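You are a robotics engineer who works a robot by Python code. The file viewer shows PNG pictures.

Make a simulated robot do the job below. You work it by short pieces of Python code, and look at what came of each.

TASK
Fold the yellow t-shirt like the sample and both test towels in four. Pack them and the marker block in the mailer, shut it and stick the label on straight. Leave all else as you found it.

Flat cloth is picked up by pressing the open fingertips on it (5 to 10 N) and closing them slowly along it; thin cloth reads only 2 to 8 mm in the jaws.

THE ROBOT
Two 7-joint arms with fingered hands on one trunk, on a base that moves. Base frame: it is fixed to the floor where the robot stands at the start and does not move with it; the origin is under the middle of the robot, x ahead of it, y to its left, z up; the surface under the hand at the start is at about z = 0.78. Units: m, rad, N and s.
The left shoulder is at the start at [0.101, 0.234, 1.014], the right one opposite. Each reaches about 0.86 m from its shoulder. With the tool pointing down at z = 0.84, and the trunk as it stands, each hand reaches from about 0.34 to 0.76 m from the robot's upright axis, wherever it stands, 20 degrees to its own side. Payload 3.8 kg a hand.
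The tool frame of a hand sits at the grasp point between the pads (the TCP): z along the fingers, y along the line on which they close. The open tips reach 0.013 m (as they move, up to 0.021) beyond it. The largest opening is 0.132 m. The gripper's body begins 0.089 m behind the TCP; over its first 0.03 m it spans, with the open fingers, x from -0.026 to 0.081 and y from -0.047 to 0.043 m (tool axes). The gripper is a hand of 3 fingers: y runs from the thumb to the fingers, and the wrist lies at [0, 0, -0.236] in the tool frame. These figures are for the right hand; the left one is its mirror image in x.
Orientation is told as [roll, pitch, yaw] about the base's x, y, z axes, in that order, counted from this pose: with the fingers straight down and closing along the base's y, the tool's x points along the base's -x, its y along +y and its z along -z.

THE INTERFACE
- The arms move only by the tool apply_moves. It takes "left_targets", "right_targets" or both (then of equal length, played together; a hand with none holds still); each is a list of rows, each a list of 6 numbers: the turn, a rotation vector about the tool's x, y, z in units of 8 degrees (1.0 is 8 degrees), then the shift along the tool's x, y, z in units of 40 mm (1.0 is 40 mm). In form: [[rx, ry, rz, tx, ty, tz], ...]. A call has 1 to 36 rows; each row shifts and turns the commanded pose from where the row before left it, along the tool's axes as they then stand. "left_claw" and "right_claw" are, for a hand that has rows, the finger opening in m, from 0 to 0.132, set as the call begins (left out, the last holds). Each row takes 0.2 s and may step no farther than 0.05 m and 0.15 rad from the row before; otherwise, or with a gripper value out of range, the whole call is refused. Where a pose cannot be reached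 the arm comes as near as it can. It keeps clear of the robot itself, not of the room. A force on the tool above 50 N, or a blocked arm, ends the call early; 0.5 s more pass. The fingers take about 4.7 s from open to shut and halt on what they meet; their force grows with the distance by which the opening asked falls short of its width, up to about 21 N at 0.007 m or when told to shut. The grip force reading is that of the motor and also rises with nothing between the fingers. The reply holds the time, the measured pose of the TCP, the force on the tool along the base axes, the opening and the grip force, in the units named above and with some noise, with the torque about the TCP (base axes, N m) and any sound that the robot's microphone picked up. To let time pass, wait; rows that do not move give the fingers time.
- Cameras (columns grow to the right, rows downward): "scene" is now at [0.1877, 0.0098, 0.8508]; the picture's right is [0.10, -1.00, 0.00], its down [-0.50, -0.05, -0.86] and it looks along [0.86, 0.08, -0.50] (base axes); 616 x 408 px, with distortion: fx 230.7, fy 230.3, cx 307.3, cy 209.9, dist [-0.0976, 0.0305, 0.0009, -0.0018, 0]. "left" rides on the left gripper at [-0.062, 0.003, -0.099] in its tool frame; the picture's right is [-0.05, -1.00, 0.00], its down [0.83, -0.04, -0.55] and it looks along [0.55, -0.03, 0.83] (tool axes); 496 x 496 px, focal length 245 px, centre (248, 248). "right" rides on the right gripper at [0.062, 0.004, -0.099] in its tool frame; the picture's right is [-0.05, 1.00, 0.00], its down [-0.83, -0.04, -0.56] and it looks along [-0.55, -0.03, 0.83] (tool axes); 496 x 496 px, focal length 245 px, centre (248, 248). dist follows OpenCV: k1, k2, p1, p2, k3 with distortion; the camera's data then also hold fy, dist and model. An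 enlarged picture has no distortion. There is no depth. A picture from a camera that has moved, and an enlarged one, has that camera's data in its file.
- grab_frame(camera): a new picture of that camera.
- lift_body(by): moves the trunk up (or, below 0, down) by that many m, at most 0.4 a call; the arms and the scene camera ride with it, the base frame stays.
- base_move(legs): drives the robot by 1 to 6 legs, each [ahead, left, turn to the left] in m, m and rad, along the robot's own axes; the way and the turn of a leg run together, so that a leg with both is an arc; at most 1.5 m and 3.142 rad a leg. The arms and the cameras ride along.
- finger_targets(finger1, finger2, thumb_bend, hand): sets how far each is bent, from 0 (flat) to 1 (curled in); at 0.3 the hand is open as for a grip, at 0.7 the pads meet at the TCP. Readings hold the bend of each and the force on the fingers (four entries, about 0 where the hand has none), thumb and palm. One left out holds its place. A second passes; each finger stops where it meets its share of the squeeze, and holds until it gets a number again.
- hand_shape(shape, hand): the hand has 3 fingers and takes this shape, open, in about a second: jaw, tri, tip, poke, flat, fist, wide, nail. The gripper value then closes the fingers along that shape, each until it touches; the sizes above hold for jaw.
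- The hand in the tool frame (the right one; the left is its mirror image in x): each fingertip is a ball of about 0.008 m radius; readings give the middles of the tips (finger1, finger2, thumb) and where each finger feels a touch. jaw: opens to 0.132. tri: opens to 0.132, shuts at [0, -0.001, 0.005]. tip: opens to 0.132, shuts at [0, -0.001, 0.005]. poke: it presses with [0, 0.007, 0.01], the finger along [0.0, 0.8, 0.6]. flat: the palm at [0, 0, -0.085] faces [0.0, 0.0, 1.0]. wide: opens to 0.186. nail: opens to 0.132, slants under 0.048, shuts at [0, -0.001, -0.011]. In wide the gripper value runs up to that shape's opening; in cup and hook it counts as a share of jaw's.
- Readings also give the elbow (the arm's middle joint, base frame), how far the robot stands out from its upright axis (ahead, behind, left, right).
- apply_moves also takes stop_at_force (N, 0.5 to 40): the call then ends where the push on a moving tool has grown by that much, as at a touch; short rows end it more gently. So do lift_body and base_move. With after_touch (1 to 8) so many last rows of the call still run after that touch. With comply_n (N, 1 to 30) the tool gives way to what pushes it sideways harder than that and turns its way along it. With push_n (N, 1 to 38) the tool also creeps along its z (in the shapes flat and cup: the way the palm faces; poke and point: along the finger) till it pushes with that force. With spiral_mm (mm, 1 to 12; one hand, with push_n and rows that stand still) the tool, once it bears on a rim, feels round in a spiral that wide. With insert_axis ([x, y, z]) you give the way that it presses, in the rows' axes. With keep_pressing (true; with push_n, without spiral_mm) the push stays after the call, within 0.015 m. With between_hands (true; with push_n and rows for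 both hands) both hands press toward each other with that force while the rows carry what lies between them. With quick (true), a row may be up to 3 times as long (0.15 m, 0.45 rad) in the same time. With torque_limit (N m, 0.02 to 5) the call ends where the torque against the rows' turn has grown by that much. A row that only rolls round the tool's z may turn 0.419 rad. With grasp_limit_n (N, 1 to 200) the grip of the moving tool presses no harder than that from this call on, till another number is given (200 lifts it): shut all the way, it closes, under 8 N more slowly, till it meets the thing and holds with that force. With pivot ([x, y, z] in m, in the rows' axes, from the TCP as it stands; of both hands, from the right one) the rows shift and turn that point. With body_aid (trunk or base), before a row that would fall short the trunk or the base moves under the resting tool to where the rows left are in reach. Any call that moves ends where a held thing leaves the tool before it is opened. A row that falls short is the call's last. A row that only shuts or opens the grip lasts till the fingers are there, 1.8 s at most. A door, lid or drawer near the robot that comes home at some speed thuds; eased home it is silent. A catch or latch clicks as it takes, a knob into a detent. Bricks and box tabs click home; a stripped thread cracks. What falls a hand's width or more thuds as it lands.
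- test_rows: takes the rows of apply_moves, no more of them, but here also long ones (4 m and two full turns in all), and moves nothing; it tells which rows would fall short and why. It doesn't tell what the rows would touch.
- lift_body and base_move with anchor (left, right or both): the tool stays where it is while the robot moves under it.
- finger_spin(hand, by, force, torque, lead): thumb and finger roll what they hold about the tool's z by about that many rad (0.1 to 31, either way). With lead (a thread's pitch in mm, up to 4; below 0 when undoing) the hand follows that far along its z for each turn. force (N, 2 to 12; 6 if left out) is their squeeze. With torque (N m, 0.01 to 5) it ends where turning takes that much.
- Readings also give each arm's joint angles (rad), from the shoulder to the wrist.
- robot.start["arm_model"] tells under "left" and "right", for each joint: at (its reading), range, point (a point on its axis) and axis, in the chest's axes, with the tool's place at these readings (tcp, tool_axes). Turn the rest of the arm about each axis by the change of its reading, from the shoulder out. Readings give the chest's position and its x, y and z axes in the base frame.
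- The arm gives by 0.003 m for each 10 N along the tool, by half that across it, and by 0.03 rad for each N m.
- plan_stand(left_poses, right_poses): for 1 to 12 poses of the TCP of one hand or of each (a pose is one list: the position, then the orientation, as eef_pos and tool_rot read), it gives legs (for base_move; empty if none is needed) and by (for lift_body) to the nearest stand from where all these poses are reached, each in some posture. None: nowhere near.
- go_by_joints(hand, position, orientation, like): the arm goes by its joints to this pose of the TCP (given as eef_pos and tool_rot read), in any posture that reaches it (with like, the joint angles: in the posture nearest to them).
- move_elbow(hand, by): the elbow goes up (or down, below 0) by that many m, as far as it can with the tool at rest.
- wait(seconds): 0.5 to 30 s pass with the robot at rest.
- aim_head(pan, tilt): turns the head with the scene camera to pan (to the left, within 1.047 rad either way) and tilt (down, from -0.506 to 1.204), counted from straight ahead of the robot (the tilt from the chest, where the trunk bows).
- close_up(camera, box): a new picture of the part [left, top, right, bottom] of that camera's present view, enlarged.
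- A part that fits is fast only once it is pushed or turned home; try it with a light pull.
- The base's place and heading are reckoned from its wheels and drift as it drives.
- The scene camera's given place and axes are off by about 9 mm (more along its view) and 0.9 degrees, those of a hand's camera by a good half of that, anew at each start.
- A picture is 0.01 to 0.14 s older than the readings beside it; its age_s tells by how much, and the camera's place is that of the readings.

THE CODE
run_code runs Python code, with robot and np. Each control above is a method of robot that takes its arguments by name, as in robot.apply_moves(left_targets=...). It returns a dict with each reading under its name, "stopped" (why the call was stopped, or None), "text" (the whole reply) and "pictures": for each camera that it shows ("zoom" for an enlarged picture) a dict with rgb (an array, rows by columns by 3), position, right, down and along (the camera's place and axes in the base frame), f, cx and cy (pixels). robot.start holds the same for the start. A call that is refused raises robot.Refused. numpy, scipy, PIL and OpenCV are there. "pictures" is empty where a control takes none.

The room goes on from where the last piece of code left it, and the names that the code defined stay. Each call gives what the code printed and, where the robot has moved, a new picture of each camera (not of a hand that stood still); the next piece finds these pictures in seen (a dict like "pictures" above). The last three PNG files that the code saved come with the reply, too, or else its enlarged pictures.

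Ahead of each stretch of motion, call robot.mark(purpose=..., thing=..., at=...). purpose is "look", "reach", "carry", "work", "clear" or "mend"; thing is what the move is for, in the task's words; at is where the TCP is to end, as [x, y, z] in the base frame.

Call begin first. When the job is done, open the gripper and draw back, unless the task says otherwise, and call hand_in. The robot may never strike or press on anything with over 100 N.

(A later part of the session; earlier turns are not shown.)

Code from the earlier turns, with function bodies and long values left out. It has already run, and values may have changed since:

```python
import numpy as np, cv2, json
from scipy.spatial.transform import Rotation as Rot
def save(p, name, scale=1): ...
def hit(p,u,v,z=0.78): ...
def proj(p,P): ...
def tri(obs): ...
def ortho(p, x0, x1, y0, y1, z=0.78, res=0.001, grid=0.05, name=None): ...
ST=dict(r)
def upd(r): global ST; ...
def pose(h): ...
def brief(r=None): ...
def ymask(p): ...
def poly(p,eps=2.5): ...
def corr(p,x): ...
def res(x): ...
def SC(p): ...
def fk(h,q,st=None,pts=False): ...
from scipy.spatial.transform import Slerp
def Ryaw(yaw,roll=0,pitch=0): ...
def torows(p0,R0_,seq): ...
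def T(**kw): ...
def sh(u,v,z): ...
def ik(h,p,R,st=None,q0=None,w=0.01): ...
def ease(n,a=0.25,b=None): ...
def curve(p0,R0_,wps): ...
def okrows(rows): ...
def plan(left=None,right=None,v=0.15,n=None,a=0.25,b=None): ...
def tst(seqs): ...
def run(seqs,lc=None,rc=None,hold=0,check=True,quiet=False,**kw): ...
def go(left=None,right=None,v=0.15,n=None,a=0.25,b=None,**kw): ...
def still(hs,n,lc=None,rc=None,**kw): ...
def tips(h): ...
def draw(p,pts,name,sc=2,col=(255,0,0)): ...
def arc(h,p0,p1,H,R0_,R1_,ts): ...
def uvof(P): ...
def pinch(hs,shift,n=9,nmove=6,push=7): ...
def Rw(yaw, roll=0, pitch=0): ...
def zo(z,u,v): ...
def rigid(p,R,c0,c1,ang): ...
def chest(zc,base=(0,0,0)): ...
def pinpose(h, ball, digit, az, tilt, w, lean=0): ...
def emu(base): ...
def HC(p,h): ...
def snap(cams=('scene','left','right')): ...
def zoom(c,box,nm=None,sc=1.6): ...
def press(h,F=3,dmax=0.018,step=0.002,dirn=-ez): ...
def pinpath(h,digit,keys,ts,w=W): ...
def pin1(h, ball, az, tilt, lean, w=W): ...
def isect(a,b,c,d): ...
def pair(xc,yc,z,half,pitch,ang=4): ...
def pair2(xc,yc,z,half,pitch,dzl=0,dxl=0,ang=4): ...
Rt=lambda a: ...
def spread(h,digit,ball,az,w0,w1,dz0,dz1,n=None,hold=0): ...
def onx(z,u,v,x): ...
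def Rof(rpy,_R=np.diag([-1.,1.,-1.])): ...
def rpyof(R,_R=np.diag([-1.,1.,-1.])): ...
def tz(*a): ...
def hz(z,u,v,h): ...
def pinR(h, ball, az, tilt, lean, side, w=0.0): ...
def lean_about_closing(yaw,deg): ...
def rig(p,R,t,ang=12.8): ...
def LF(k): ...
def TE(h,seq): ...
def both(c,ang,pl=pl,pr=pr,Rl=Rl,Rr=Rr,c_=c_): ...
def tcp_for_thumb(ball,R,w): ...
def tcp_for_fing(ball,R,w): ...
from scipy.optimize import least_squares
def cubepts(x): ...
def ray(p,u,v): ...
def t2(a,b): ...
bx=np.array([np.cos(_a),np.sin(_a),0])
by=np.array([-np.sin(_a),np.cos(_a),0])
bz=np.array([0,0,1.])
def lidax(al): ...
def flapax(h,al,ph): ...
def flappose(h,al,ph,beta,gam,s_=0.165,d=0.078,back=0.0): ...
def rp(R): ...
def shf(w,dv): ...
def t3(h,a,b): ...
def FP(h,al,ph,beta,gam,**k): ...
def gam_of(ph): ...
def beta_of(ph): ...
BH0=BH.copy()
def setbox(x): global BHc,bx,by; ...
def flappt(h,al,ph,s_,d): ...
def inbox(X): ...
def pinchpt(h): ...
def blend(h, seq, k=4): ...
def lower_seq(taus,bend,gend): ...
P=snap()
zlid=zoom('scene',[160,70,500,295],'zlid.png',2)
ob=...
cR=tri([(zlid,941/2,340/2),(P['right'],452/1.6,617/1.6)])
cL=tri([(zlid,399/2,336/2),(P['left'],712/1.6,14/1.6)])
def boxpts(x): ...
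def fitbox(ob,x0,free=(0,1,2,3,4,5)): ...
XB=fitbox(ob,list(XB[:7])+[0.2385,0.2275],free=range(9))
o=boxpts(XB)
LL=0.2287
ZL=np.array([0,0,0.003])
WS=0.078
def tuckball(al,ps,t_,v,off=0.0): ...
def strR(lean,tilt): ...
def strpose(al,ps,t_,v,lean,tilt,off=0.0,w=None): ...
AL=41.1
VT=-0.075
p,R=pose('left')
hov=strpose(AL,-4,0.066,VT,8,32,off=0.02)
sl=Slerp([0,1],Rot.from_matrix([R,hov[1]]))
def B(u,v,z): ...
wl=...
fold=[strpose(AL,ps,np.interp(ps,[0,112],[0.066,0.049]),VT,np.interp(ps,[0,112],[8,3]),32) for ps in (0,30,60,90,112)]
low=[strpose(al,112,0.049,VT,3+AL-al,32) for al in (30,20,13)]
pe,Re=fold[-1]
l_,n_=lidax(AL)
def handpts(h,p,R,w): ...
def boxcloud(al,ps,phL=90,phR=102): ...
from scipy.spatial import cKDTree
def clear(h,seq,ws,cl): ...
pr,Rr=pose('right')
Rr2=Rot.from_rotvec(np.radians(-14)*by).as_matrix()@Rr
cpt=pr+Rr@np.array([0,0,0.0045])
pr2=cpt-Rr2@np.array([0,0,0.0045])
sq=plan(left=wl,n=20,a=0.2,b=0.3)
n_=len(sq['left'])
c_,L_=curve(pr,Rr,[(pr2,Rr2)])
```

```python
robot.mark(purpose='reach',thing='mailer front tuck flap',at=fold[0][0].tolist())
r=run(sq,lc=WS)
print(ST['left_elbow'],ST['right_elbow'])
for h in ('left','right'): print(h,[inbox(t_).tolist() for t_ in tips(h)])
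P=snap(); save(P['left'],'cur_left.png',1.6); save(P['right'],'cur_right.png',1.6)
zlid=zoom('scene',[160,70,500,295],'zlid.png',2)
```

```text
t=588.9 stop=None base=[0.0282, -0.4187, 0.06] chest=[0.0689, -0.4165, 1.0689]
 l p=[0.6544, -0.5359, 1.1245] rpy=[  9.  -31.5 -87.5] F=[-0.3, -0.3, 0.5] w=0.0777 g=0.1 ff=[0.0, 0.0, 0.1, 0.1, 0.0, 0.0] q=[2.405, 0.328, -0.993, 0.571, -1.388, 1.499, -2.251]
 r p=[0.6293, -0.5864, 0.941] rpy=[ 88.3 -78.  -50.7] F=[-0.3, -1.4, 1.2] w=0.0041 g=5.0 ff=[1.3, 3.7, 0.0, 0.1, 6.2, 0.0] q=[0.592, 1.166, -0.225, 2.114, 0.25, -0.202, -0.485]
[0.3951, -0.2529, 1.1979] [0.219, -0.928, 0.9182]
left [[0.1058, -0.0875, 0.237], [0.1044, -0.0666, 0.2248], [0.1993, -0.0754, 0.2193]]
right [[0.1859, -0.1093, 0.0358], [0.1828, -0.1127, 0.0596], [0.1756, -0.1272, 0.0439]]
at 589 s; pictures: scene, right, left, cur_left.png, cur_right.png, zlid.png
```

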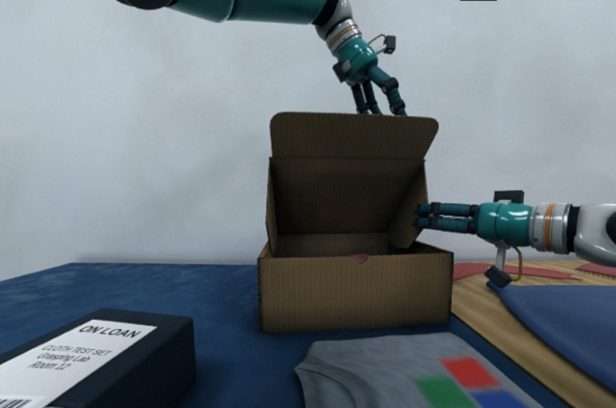

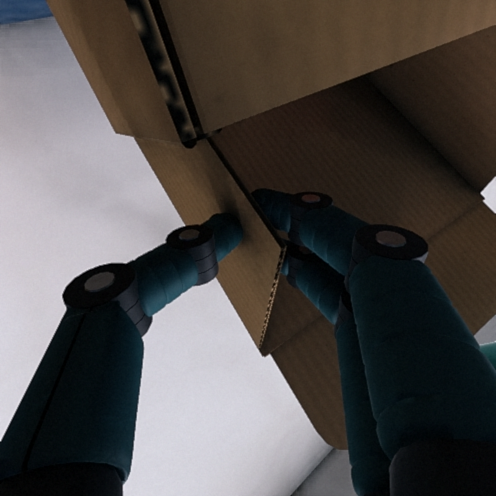

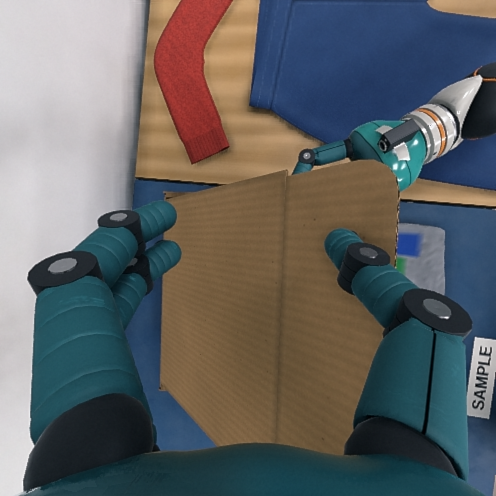

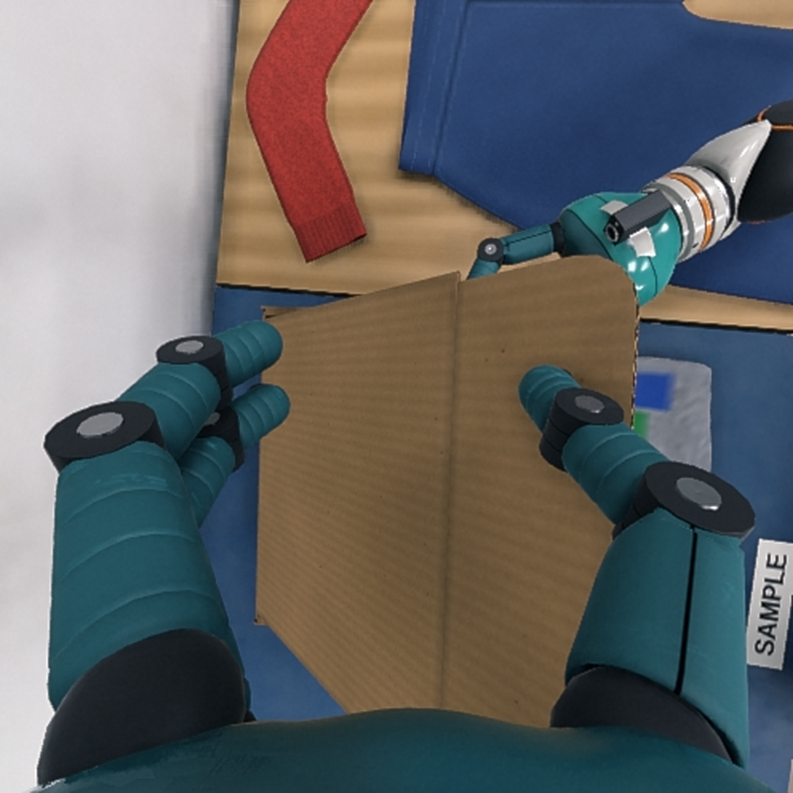

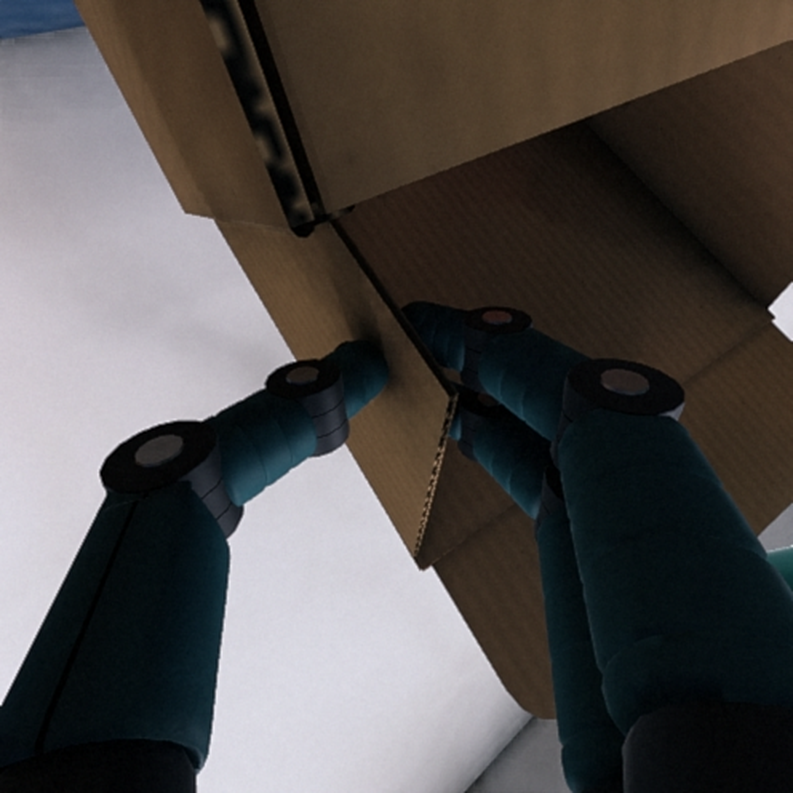

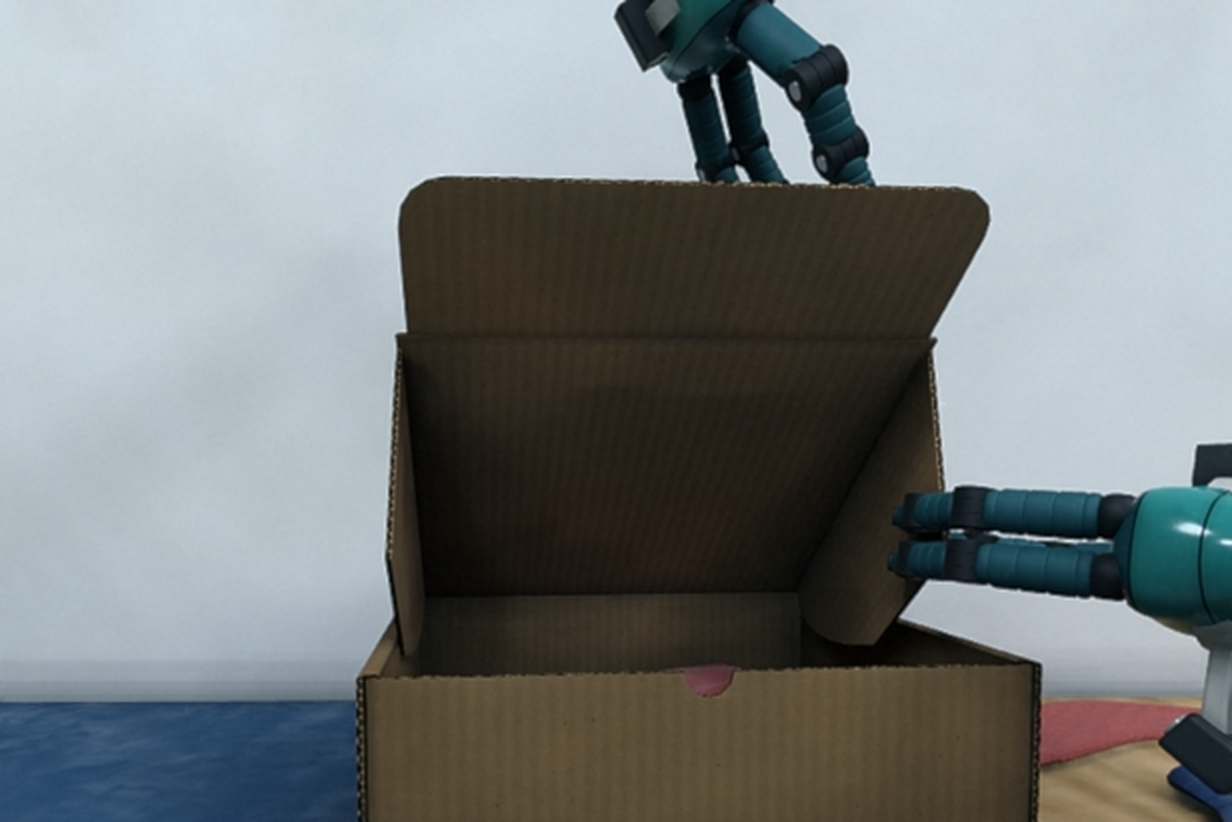

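```python
o=boxpts(XB)
print('model ctopR',proj(P['left'],o['ctopR'])*1.6,'seen (459,272); hingeR',proj(P['left'],o['hingeR'])*1.6,'hingeL',proj(P['left'],o['hingeL'])*1.6,'seen (262,620)')
print('tri ctopR',[inbox(x) if i==0 else x for i,x in enumerate(tri([(P['left'],459/1.6,272/1.6),(zlid,937/2,339/2),(P['right'],423/1.6,569/1.6)]))])
print('tuck R',inbox(tri([(P['left'],600/1.6,255/1.6),(zlid,989/2,217/2)])[0]), inbox(o['tuckR']))
print('crease at v~0',inbox(hit(P['left'],444/1.6,620/1.6,BHc[2]+0.151)))
```

```text
model ctopR [[463.2886 259.0381]] seen (459,272); hingeR [[262.8988 310.9442]] hingeL [[254.8164 608.9266]] seen (262,620)
tri ctopR [array([ 0.172 , -0.1332,  0.1509]), [2.1580720513349156, 3.228638837743135, 2.59202262435633]]
tuck R [ 0.2205 -0.1279  0.1957] [ 0.2169 -0.135   0.1963]
crease at v~0 [0.1705 0.0405 0.151 ]
at 589 s; pictures: none, as the robot has not moved
```

```python
robot.mark(purpose='work',thing='mailer front tuck flap (fold)',at=fold[-1][0].tolist())
def foldpose(ps,off=0.0): return strpose(AL,ps,np.interp(ps,[0,112],[0.066,0.049]),VT,np.interp(ps,[0,112],[8,3]),32,off=off)
seq=[foldpose(-4,0.014),foldpose(-4,0.005)]+[foldpose(ps) for ps in -4+64*ease(8,0.0,0.25)]
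sq={'left':seq,'right':[pose('right')]*len(seq)}
r=run(sq,grasp_limit_n=10)
print(ST['left_elbow'],ST['right_elbow'])
P=snap(); save(P['left'],'cur_left.png',1.6); save(P['right'],'cur_right.png',1.6)
zlid=zoom('scene',[160,110,500,335],'zlid.png',2)
```

```text
t=592.1 stop=None base=[0.0282, -0.4187, 0.06] chest=[0.0692, -0.4162, 1.0688]
 l p=[0.6239, -0.5382, 1.0508] rpy=[  5.8 -32.  -85.1] F=[-0.9, 0.0, 6.3] w=0.078 g=0.2 ff=[0.1, 0.1, 0.0, 0.0, 5.3, 0.0] q=[2.21, 0.466, -1.019, 1.033, -1.417, 1.381, -1.998]
 r p=[0.6291, -0.5856, 0.9402] rpy=[ 88.2 -78.1 -50.6] F=[0.5, -0.7, -0.7] w=0.0036 g=10.4 ff=[2.3, 5.7, 0.0, 0.0, 9.3, 0.1] q=[0.592, 1.162, -0.227, 2.117, 0.246, -0.206, -0.487]
[0.4178, -0.194, 1.147] [0.2189, -0.928, 0.9169]
at 592 s; pictures: scene, left, cur_left.png, cur_right.png, zlid.png
```

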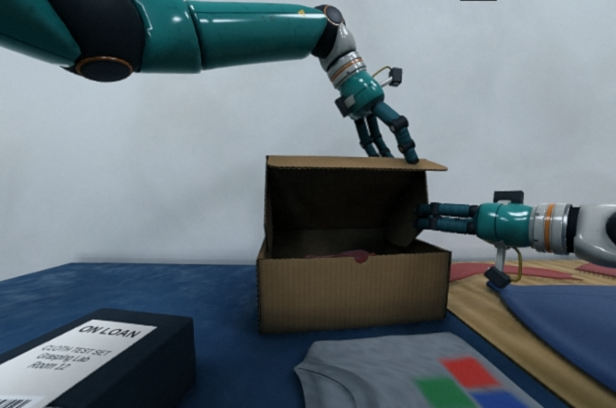

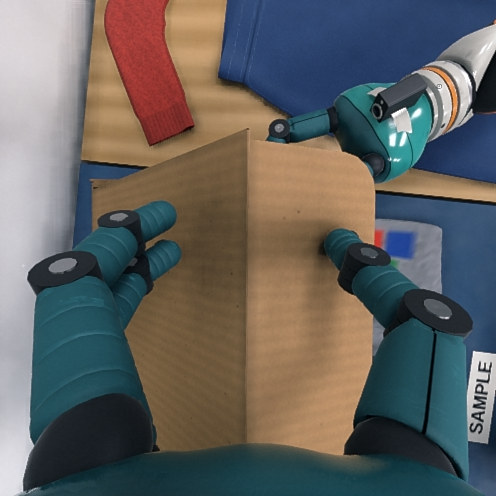

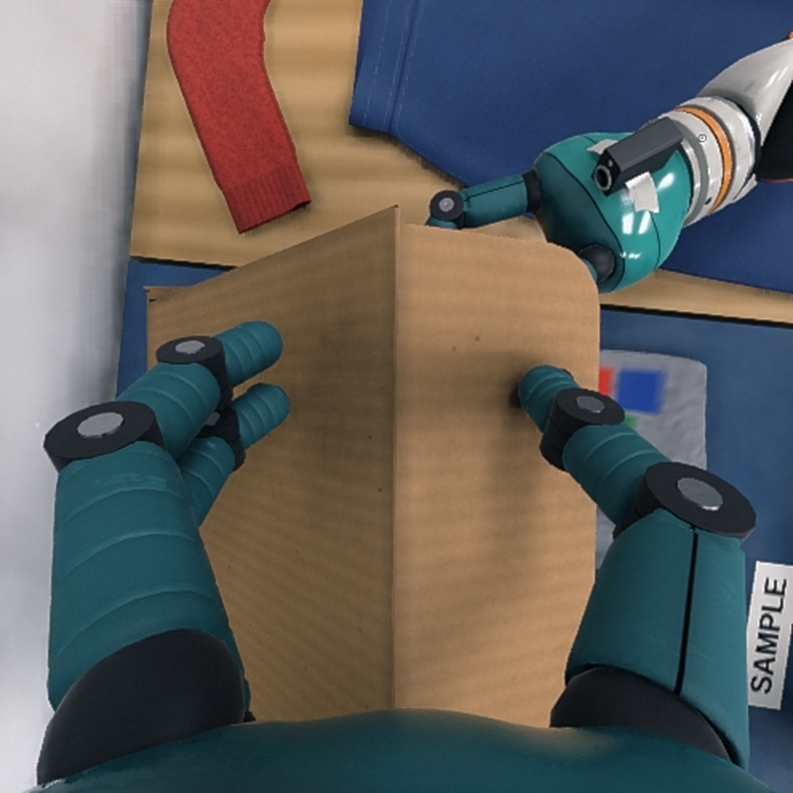

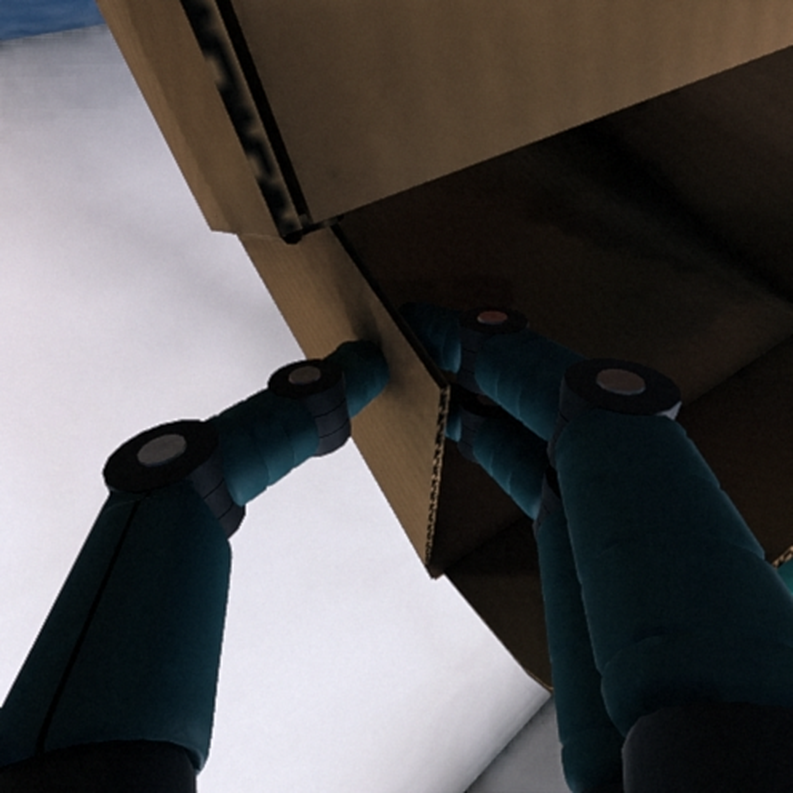

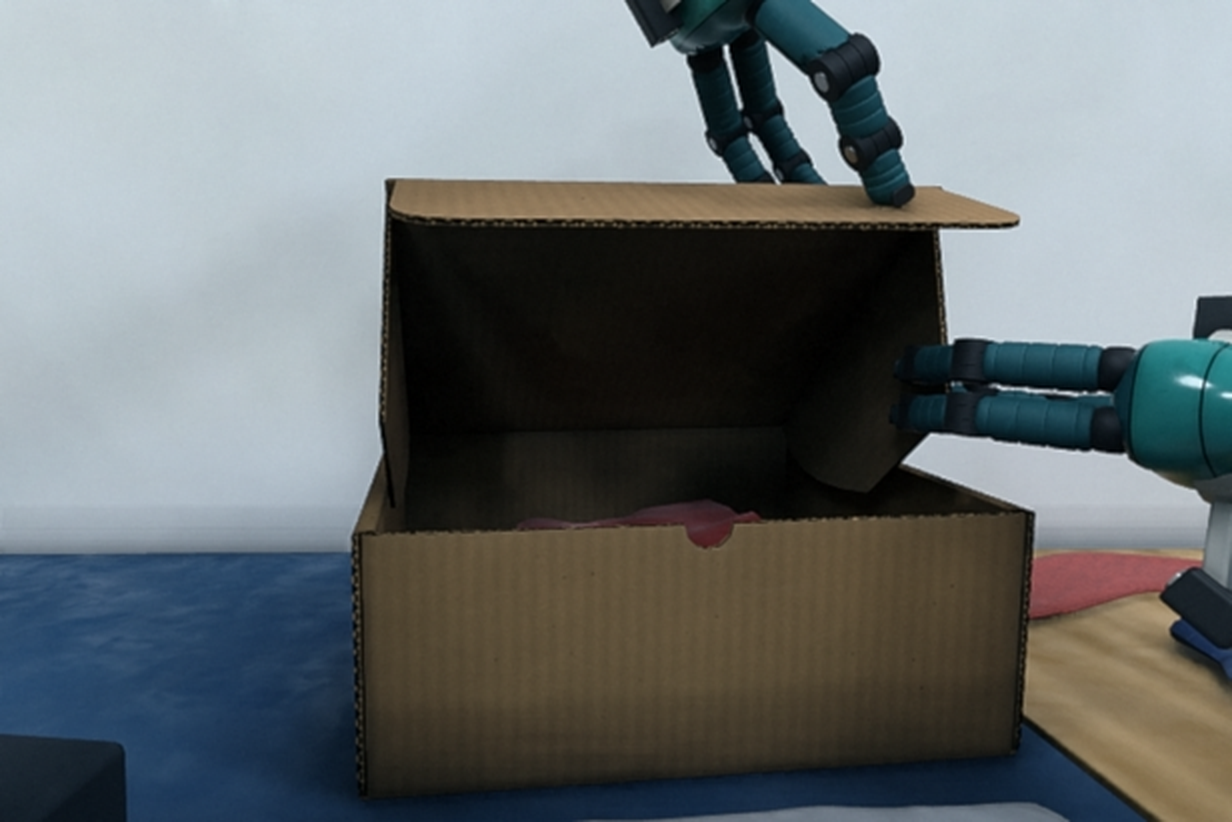

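```python
def pr_(nm,ob): X,e_=tri(ob); print(nm,inbox(X),np.round(e_,1)); return X
C_R=pr_('ctopR',[(P['left'],396/1.6,206/1.6),(zlid,941/2,187/2),(P['right'],433/1.6,577/1.6)])
T_R=pr_('tuck tipR',[(P['left'],598/1.6,297/1.6),(zlid,1005/2,226/2)])
B_R=pr_('BR outer',[(P['left'],145/1.6,287/1.6),(P['right'],211/1.6,230/1.6)])
F_R=pr_('FR',[(zlid,1035/2,511/2),(P['right'],284/1.6,240/1.6)])
for h in ('left','right'): print(h,[inbox(t_).tolist() for t_ in tips(h)])
print('crease L',inbox(hit(P['left'],393/1.6,700/1.6,C_R[2])))
```

```text
ctopR [ 0.1788 -0.1304  0.1506] [2.8 3.2 2.6]
tuck tipR [ 0.2536 -0.1128  0.1209] [3.3 2.5]
BR outer [-0.0083 -0.1344  0.0055] [0.6 0.7]
FR [ 0.2307 -0.1464 -0.0029] [ 2.3 11.9]
left [[0.1358, -0.0851, 0.1611], [0.1353, -0.0643, 0.1487], [0.2303, -0.0742, 0.1479]]
right [[0.1855, -0.1096, 0.0348], [0.1829, -0.1118, 0.0587], [0.1757, -0.1264, 0.0432]]
crease L [0.1843 0.025  0.1506]
at 592 s; pictures: none, as the robot has not moved
```

```python
def arcpose(el,cu,cz,t_,lean):
    a=np.radians(el); td=-bx*np.cos(a)+bz*np.sin(a); tn=bx*np.sin(a)+bz*np.cos(a)
    R=strR(lean,32); return tcp_for_thumb(B(cu,VT,cz)+t_*td+0.0085*tn+ZL,R,WS),R
tt=np.r_[0,ease(8,0.25,0.3)]
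seq=[arcpose(-21.8+(-70+21.8)*k,0.1805-0.007*k,0.1506,0.0485-0.002*k,5.3-2.3*k) for k in tt]
print(seq[0][0]-pose('left')[0])
seq=blend('left',seq,5)
pe,Re=seq[-1]; l_,n_=lidax(AL)
for sx in (0.012,-0.012):
    q=pe+Re@np.array([sx,WS/2+0.008,0.005])-ZL-BHc; print('finger s,n',q@l_,q@n_)
r=run({'left':seq})
print(ST['left_elbow'],ST['right_elbow'])
for h in ('left','right'): print(h,[inbox(t_).tolist() for t_ in tips(h)])
P=snap(); save(P['left'],'cur_left.png',1.6); save(P['right'],'cur_right.png',1.6)
zlid=zoom('scene',[160,110,500,335],'zlid.png',2)
```

```text
[ 0.0008 -0.0005 -0.0041]
finger s,n 0.14805578022280888 -0.013577895623255221
finger s,n 0.15690644255418498 -0.022711070647347592
t=594.2 stop=None base=[0.0282, -0.4187, 0.06] chest=[0.0689, -0.4161, 1.0689]
 l p=[0.655, -0.5353, 1.0136] rpy=[  3.6 -31.8 -84.5] F=[-3.6, 0.3, 5.7] w=0.0791 g=0.1 ff=[0.0, 0.6, 0.0, 0.0, 4.4, 0.0] q=[2.176, 0.387, -1.028, 0.829, -1.408, 1.374, -2.155]
 r p=[0.6295, -0.5856, 0.9421] rpy=[ 88.1 -78.  -50.5] F=[2.2, -0.9, 0.2] w=0.0036 g=9.6 ff=[2.1, 6.7, 0.0, 0.1, 10.4, 0.0] q=[0.595, 1.168, -0.227, 2.117, 0.251, -0.209, -0.483]
[0.4189, -0.2159, 1.1289] [0.22, -0.928, 0.919]
left [[0.1046, -0.0869, 0.1224], [0.1033, -0.0663, 0.1101], [0.2013, -0.0758, 0.1126]]
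right [[0.1839, -0.1088, 0.0365], [0.1825, -0.1119, 0.0607], [0.1763, -0.1259, 0.0437]]
at 594 s; pictures: scene, left, cur_left.png, cur_right.png, zlid.png
```

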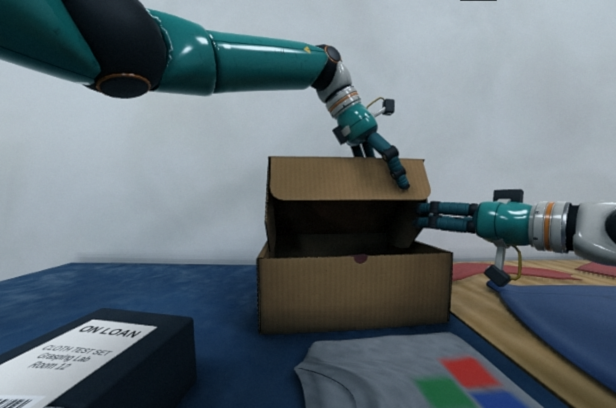

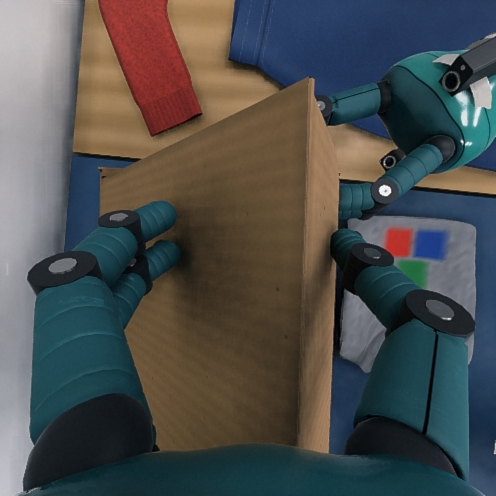

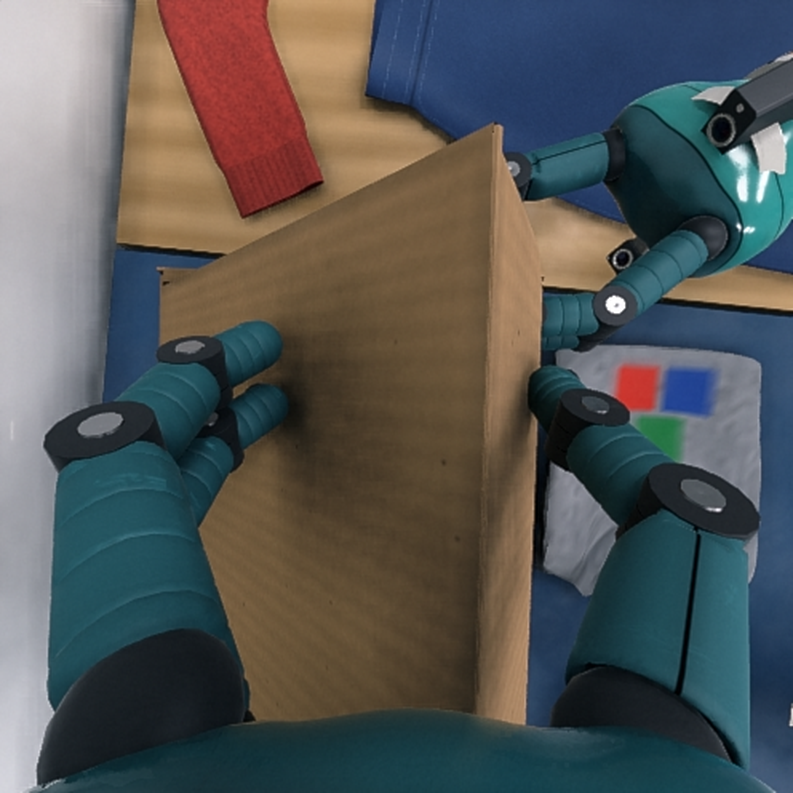

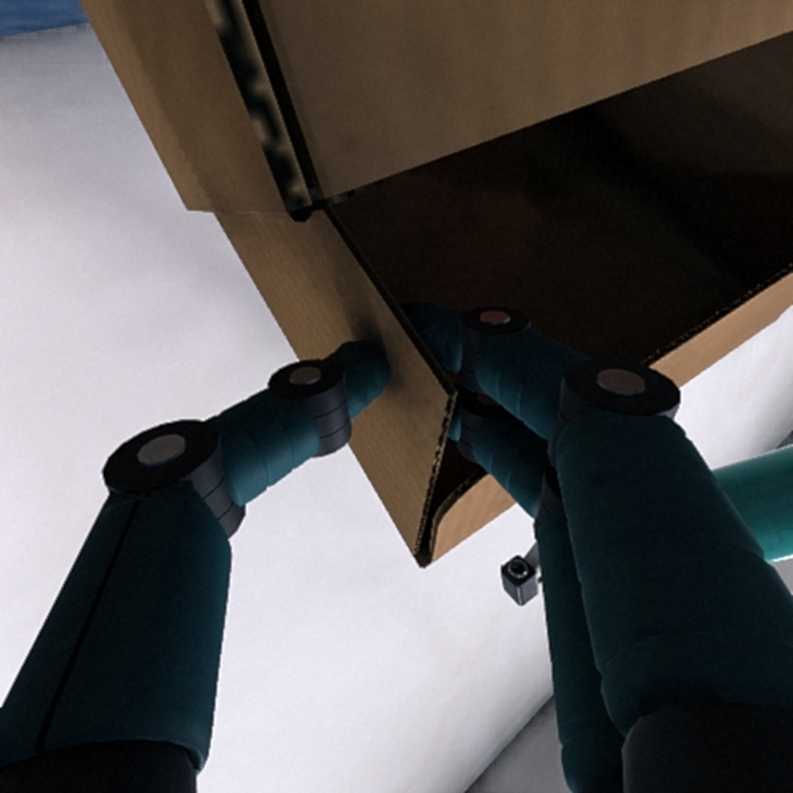

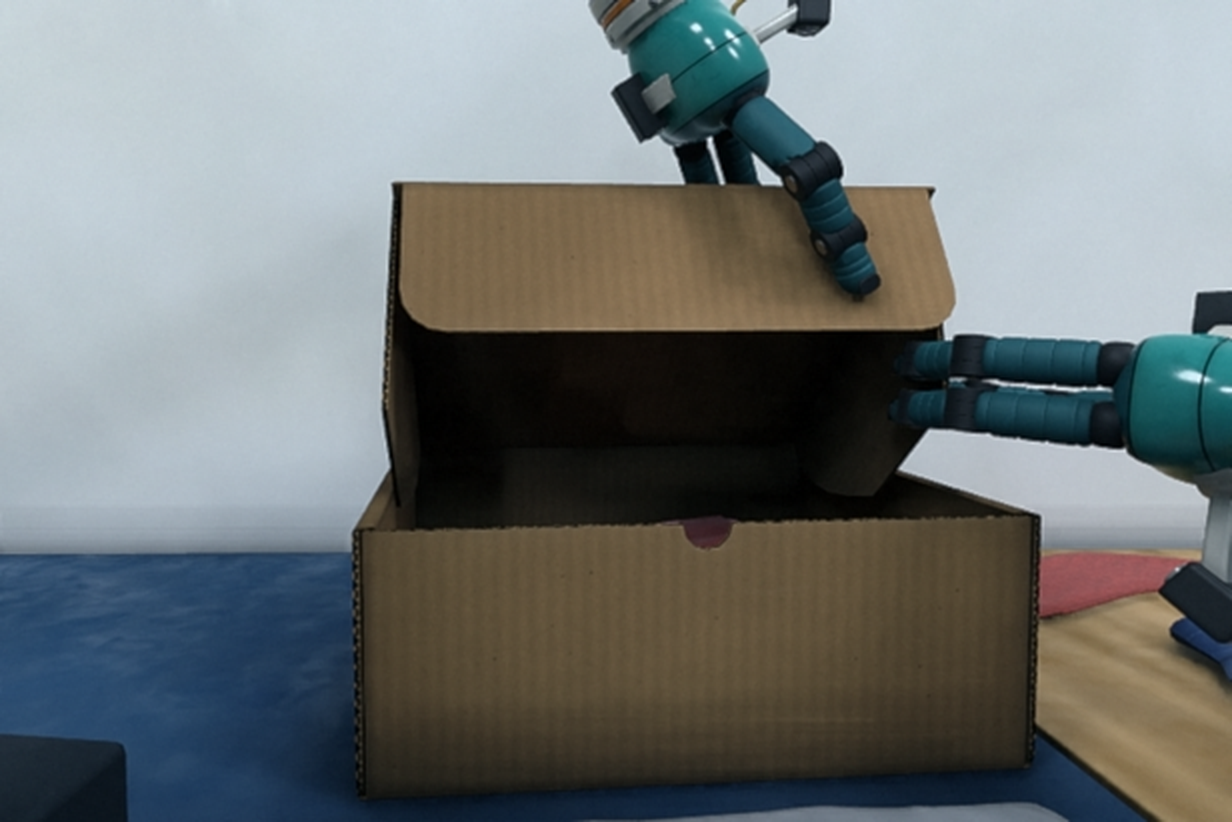

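```python
C_R=pr_('ctopR',[(P['left'],497/1.6,124/1.6),(zlid,936/2,188/2),(P['right'],423/1.6,566/1.6)])
B_R=pr_('BR outer',[(P['left'],159/1.6,269/1.6),(P['right'],187/1.6,209/1.6)])
ob=[(zlid,2,'FL',353,530),(zlid,2,'FR',1041,515),(zlid,2,'FbL',358,798),(zlid,2,'FbR',1035,768),(zlid,2,'hingeR',797,446),(zlid,2,'ctopL',392,183),(zlid,2,'ctopR',936,188),(zlid,2,'lowR',873,497),(zlid,2,'lowL',400,507),
    (P['right'],1.6,'topR',456,394),(P['right'],1.6,'ctopR',423,566),(P['right'],1.6,'FR',291,219),(P['left'],1.6,'ctopR',497,124),(P['left'],1.6,'hingeR',166,283)]
XB2=fitbox(ob,list(XB[:6])+[104,0.2335,0.2287],free=(0,1,2,3,4,5))
setbox(XB2)
# tuck tip edge: scene line v=331 and left-camera silhouette
l_,n_=lidax(XB2[3])
for ps in (95,100,105,110):
    a=np.radians(ps); td=l_*np.cos(a)+n_*np.sin(a)
    for tk in (0.072,0.078):
        pts=[BHc+LL*l_+tk*td+v*by for v in (-0.08,0.0)]
        print(ps,tk,(proj(zlid,pts)*2).round(0).tolist(),(proj(P['left'],pts)*1.6).round(0).tolist(),(proj(P['right'],pts[1:])*1.6).round(0).tolist())
print('crease',(proj(P['left'],[BHc+LL*l_+v*by for v in (-0.08,0.0)])*1.6).round(0).tolist())
for h in ('left','right'): print(h,[inbox(t_).tolist() for t_ in tips(h)])
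```

```text
ctopR [ 0.1712 -0.1319  0.1515] [5.6 3.5 3. ]
BR outer [-0.0045 -0.1418 -0.0073] [0.4 0.4]
fit [ -0.0094  -0.0196   3.8014  41.6434  91.1483  99.5298 104.       0.2335
   0.2287]
[('FL', [-1.5, 1.0]), ('FR', [-0.8, 0.5]), ('FbL', [-2.2, 1.0]), ('FbR', [-0.4, -0.2]), ('hingeR', [-1.2, -4.6]), ('ctopL', [-3.0, 0.9]), ('ctopR', [0.6, 0.4]), ('lowR', [-1.3, -1.2]), ('lowL', [0.0, 0.3]), ('topR', [-2.0, 0.8]), ('ctopR', [-2.7, 5.5]), ('FR', [2.2, 3.7]), ('ctopR', [5.4, -4.8]), ('hingeR', [-2.5, -2.3])]
95 0.072 [[867.0, 299.0], [693.0, 299.0]] [[586.0, 393.0], [575.0, 615.0]] [[739.0, 361.0]]
95 0.078 [[870.0, 309.0], [695.0, 310.0]] [[590.0, 393.0], [580.0, 607.0]] [[753.0, 353.0]]
100 0.072 [[861.0, 307.0], [689.0, 308.0]] [[568.0, 393.0], [557.0, 608.0]] [[725.0, 350.0]]
100 0.078 [[864.0, 318.0], [691.0, 319.0]] [[571.0, 393.0], [560.0, 601.0]] [[737.0, 340.0]]
105 0.072 [[855.0, 314.0], [686.0, 315.0]] [[549.0, 392.0], [539.0, 603.0]] [[711.0, 339.0]]
105 0.078 [[857.0, 326.0], [688.0, 326.0]] [[551.0, 392.0], [542.0, 596.0]] [[721.0, 329.0]]
110 0.072 [[849.0, 320.0], [683.0, 321.0]] [[532.0, 391.0], [522.0, 598.0]] [[696.0, 330.0]]
110 0.078 [[851.0, 332.0], [684.0, 333.0]] [[533.0, 391.0], [524.0, 591.0]] [[704.0, 319.0]]
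crease [[505.0, 392.0], [489.0, 760.0]]
left [[0.1018, -0.0916, 0.1224], [0.1004, -0.071, 0.1101], [0.1985, -0.0801, 0.1126]]
right [[0.1812, -0.1131, 0.0365], [0.1798, -0.1163, 0.0607], [0.1737, -0.1303, 0.0437]]
at 594 s; pictures: none, as the robot has not moved
```

```python
pl,Rl=pose('left'); pr,Rr=pose('right')
WS2=0.072
pl2=pl+0.0022*Rl[:,1]-0.0015*bz-0.001*bz
pl2=pl2+np.array([0.0005,0,-0.0012])   # keep the preload that the arm's give took up
Rr3=Rot.from_rotvec(np.radians(32)*by).as_matrix()@Rr
Rr3=Rot.from_rotvec(np.radians(18)*bz).as_matrix()@Rr3
s0=[(pr-0.002*by*(k+1)-0.0007*bz*(k+1),Rr) for k in range(4)]
c_,L_=curve(*s0[-1],[(pr-0.04*bx-0.016*by-0.002*bz,Rot.from_rotvec(np.radians(3)*by).as_matrix()@Rr),(B(0.25,-0.19,0.06),Slerp([0,1],Rot.from_matrix([Rr,Rr3]))(0.55).as_matrix()),(B(0.26,-0.245,0.095),Rr3)])
seqr=s0+list(c_(ease(9,0.15,0.3)))
print(inbox(pr))
clear('right',seqr,[min(0.022,0.004+0.0056*(i+1)) for i in range(len(seqr))],boxcloud(41.6,110,90,92))
print(tst({'right':seqr}),(seqr[-1][0]-0.236*seqr[-1][1][:,2]).round(3))
```

```text
[ 0.1806 -0.1243  0.0466]
[ 0.1806 -0.1263  0.0459] {'tuck': np.float64(0.006), 'lid': np.float64(0.065), 'flap': np.float64(-0.009)}
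[ 0.1806 -0.1283  0.0452] {'tuck': np.float64(0.006), 'lid': np.float64(0.066), 'flap': np.float64(-0.007)}
[ 0.1806 -0.1303  0.0445] {'tuck': np.float64(0.007), 'lid': np.float64(0.067), 'flap': np.float64(-0.003)}
[ 0.1806 -0.1323  0.0438] {'tuck': np.float64(0.007), 'lid': np.float64(0.067), 'flap': np.float64(-0.001)}
[ 0.1985 -0.1341  0.0439] {'tuck': np.float64(0.009), 'lid': np.float64(0.079), 'flap': np.float64(0.001)}
[ 0.2221 -0.1414  0.0447] {'tuck': np.float64(0.021), 'lid': np.float64(0.093), 'flap': np.float64(0.011)}
[ 0.2343 -0.1546  0.0476] {'tuck': np.float64(0.03), 'lid': np.float64(0.099), 'flap': np.float64(0.025)}
[ 0.2438 -0.1713  0.053 ] {'tuck': np.float64(0.041), 'lid': np.float64(0.103), 'flap': np.float64(0.039)}
[ 0.2498 -0.189   0.0596] {'tuck': np.float64(0.053), 'lid': np.float64(0.107), 'flap': np.float64(0.054)}
[ 0.2535 -0.2068  0.0683] {'tuck': np.float64(0.067), 'lid': np.float64(0.11), 'flap': np.float64(0.07)}
[ 0.2569 -0.225   0.0801] {'tuck': np.float64(0.084), 'lid': np.float64(0.116), 'flap': np.float64(0.086)}
[ 0.2592 -0.2395  0.0908] {'tuck': np.float64(0.098), 'lid': np.float64(0.122), 'flap': np.float64(0.101)}
[ 0.26  -0.245  0.095] {'tuck': np.float64(0.104), 'lid': np.float64(0.125), 'flap': np.float64(0.106)}
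['every row is in reach'] [ 0.463 -0.897  1.101]
at 594 s; pictures: scene
```

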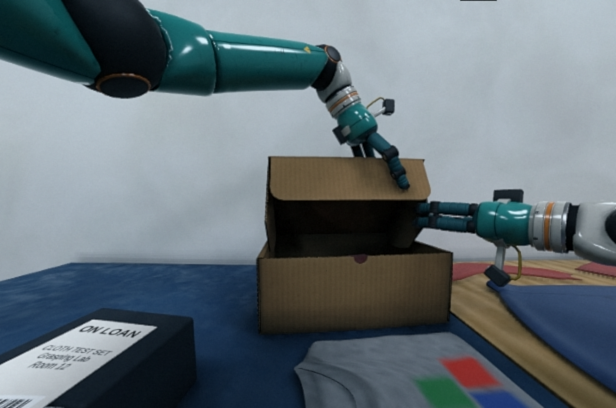

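```python
pl2=pl+0.0022*Rl[:,1]-0.002*bz
robot.mark(purpose='work',thing='mailer front tuck flap (fold)',at=pl2.tolist())
r=run({'left':[((pl+pl2)/2,Rl),(pl2,Rl),(pl2,Rl)]},lc=WS2)
s0=[(pr-0.0025*by*(k+1)-0.0007*bz*(k+1),Rr) for k in range(4)]
c_,L_=curve(*s0[-1],[(pr-0.04*bx-0.017*by-0.002*bz,Rot.from_rotvec(np.radians(3)*by).as_matrix()@Rr),(B(0.25,-0.19,0.06),Slerp([0,1],Rot.from_matrix([Rr,Rr3]))(0.55).as_matrix()),(B(0.26,-0.245,0.095),Rr3)])
seqr=s0+list(c_(ease(10,0.2,0.3)))
robot.mark(purpose='clear',thing='mailer right side flap',at=seqr[-1][0].tolist())
r=run({'right':seqr},rc=0.022,grasp_limit_n=200)
print(ST['left_elbow'],ST['right_elbow'])
for h in ('left','right'): print(h,[inbox(t_).tolist() for t_ in tips(h)])
P=snap(); save(P['left'],'cur_left.png',1.6); save(P['right'],'cur_right.png',1.6)
zlid=zoom('scene',[160,110,500,335],'zlid.png',2)
```

```text
t=595.4 stop=None base=[0.0282, -0.4187, 0.06] chest=[0.0689, -0.4162, 1.0689]
 l p=[0.6577, -0.535, 1.0126] rpy=[  4.2 -31.8 -84.8] F=[-3.1, -0.4, 5.1] w=0.0701 g=2.1 ff=[0.0, 3.2, 0.1, 0.1, 4.8, 0.1] q=[2.176, 0.386, -1.03, 0.824, -1.412, 1.367, -2.164]
 r p=[0.6296, -0.5858, 0.943] rpy=[ 88.4 -78.1 -50.9] F=[2.9, -0.9, 0.1] w=0.0035 g=9.5 ff=[2.1, 6.8, 0.0, 0.0, 10.0, 0.0] q=[0.597, 1.168, -0.227, 2.117, 0.251, -0.208, -0.483]
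t=599.6 stop=None base=[0.0282, -0.4187, 0.06] chest=[0.0683, -0.4162, 1.0689]
 l p=[0.658, -0.5349, 1.0116] rpy=[  4.2 -31.8 -84.8] F=[-2.4, -0.6, 3.5] w=0.0727 g=2.0 ff=[0.0, 2.7, 0.1, 0.0, 3.6, 0.0] q=[2.175, 0.386, -1.03, 0.82, -1.414, 1.367, -2.166]
 r p=[0.568, -0.7172, 0.9872] rpy=[ 43.4 -51.    9.5] F=[-0.2, 0.1, 0.1] w=0.0217 g=0.0 ff=[0.0, 0.0, 0.0, 0.1, 0.0, 0.0] q=[-0.688, 1.843, 1.018, 1.744, -0.262, 0.752, 0.742]
[0.419, -0.2169, 1.1281] [0.1751, -0.9598, 1.1461]
left [[0.1043, -0.0903, 0.1206], [0.1004, -0.0708, 0.1085], [0.1927, -0.0804, 0.1096]]
right [[0.275, -0.2284, 0.0871], [0.2599, -0.2286, 0.1073], [0.2463, -0.2572, 0.0816]]
at 600 s; pictures: scene, right, left, cur_left.png, cur_right.png, zlid.png
```

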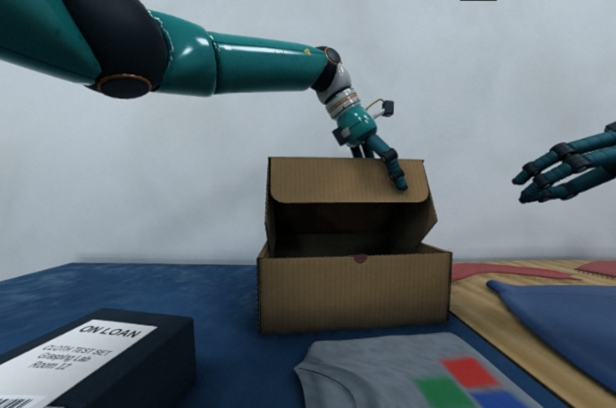

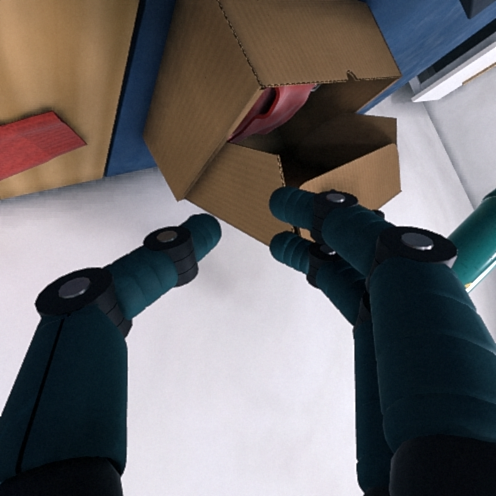

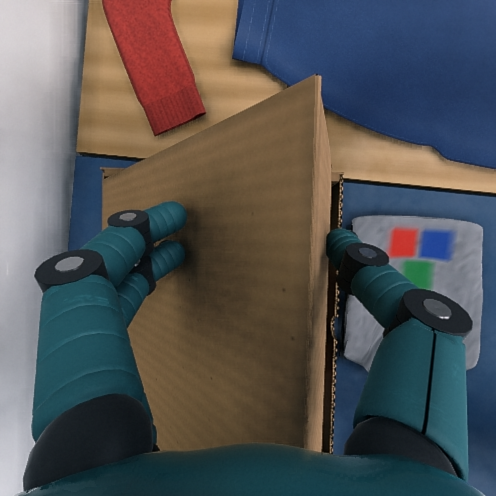

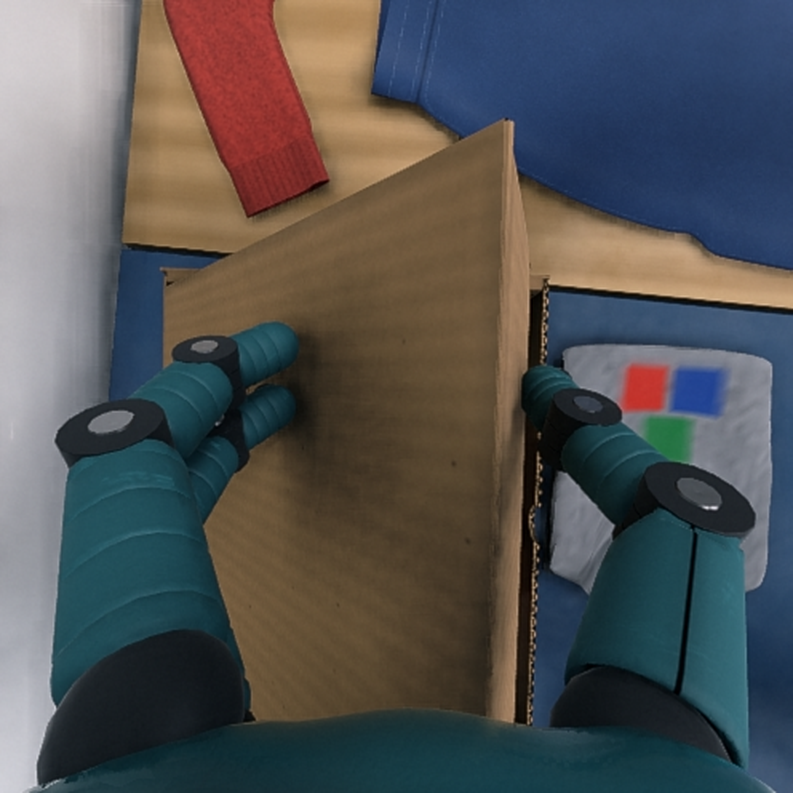

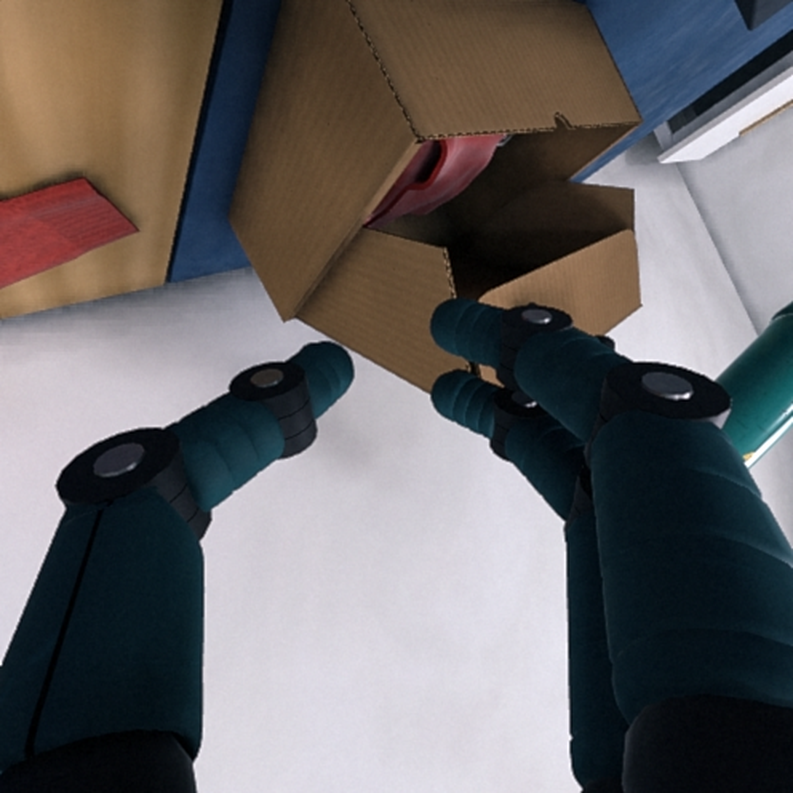

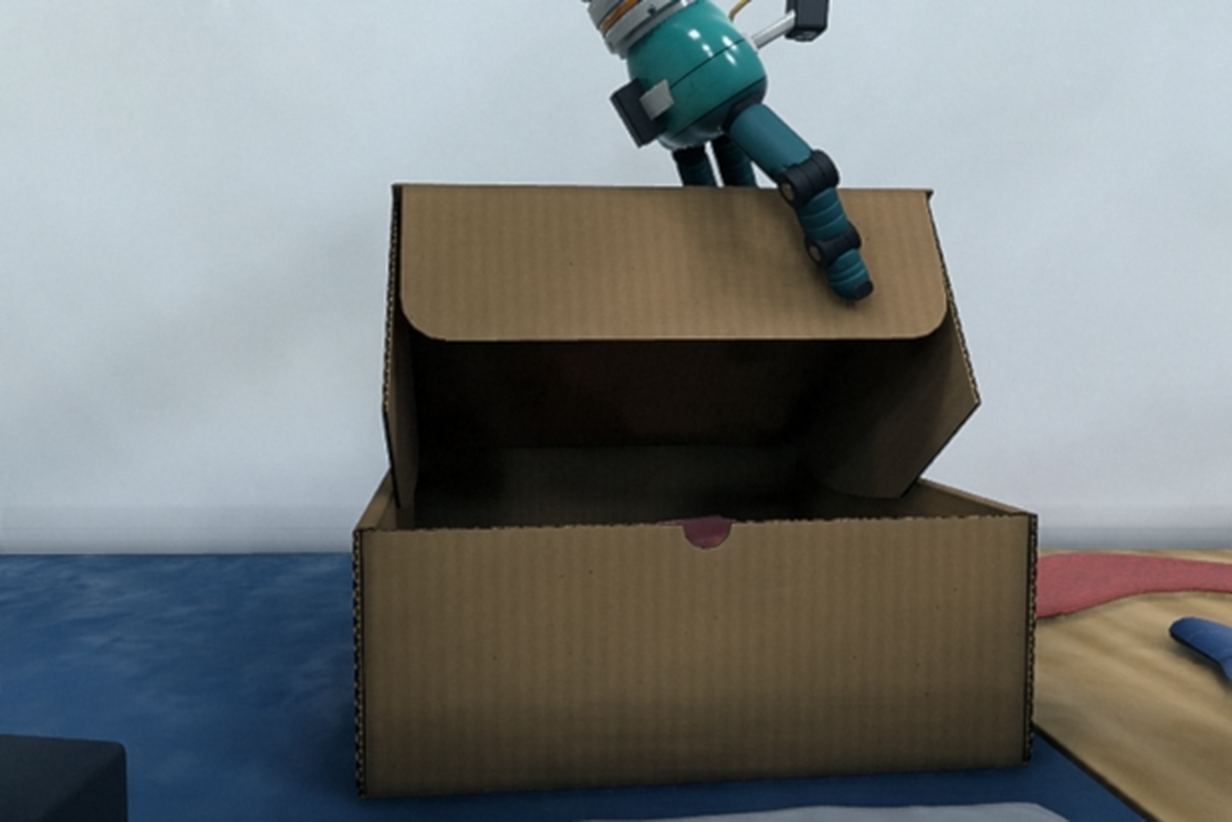

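```python
def about(pr,c,axis,deg):
    Q=Rot.from_rotvec(np.radians(deg)*axis).as_matrix(); return (c+Q@(pr[0]-c),Q@pr[1])
HL=B(-0.004,0,0.003); pl0=pose('left')
seq=[about(pl0,HL,by,-a) for a in 20.5*ease(9,0.25,0.35)]
print(inbox(seq[-1][0]),tst({'left':seq}))
robot.mark(purpose='work',thing='mailer lid (lower it, tuck flap in)',at=about(pl0,HL,by,-29)[0].tolist())
r=run({'left':seq})
print(ST['left_elbow'],[inbox(t_).tolist() for t_ in tips('left')])
P=snap(); save(P['left'],'cur_left.png',1.6)
zr=zoom('right',[180,0,440,260],'zr.png',1.6)
zlid=zoom('scene',[160,110,500,335],'zlid.png',2)
```

```text
[ 0.1755 -0.0781  0.0566] ['every row is in reach']
t=601.9 stop=None base=[0.0282, -0.4187, 0.06] chest=[0.0682, -0.4164, 1.0701]
 l p=[0.6282, -0.5391, 0.9519] rpy=[ 27.8 -28.8 -96.8] F=[-1.9, -1.8, 3.3] w=0.0727 g=2.1 ff=[0.0, 2.8, 0.0, 0.0, 3.1, 0.0] q=[2.063, 0.576, -1.222, 1.478, -1.82, 1.054, -1.768]
 r p=[0.568, -0.7172, 0.9872] rpy=[ 43.4 -51.    9.5] F=[0.0, 0.1, 0.1] w=0.0217 g=0.0 ff=[0.0, 0.0, 0.1, 0.0, 0.0, 0.0] q=[-0.691, 1.847, 1.014, 1.744, -0.257, 0.749, 0.735]
[0.4229, -0.149, 1.1039] [[0.1386, -0.0902, 0.0751], [0.13, -0.0715, 0.0654], [0.2175, -0.0805, 0.0337]]
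at 602 s; pictures: scene, left, cur_left.png, zr.png, zlid.png
```

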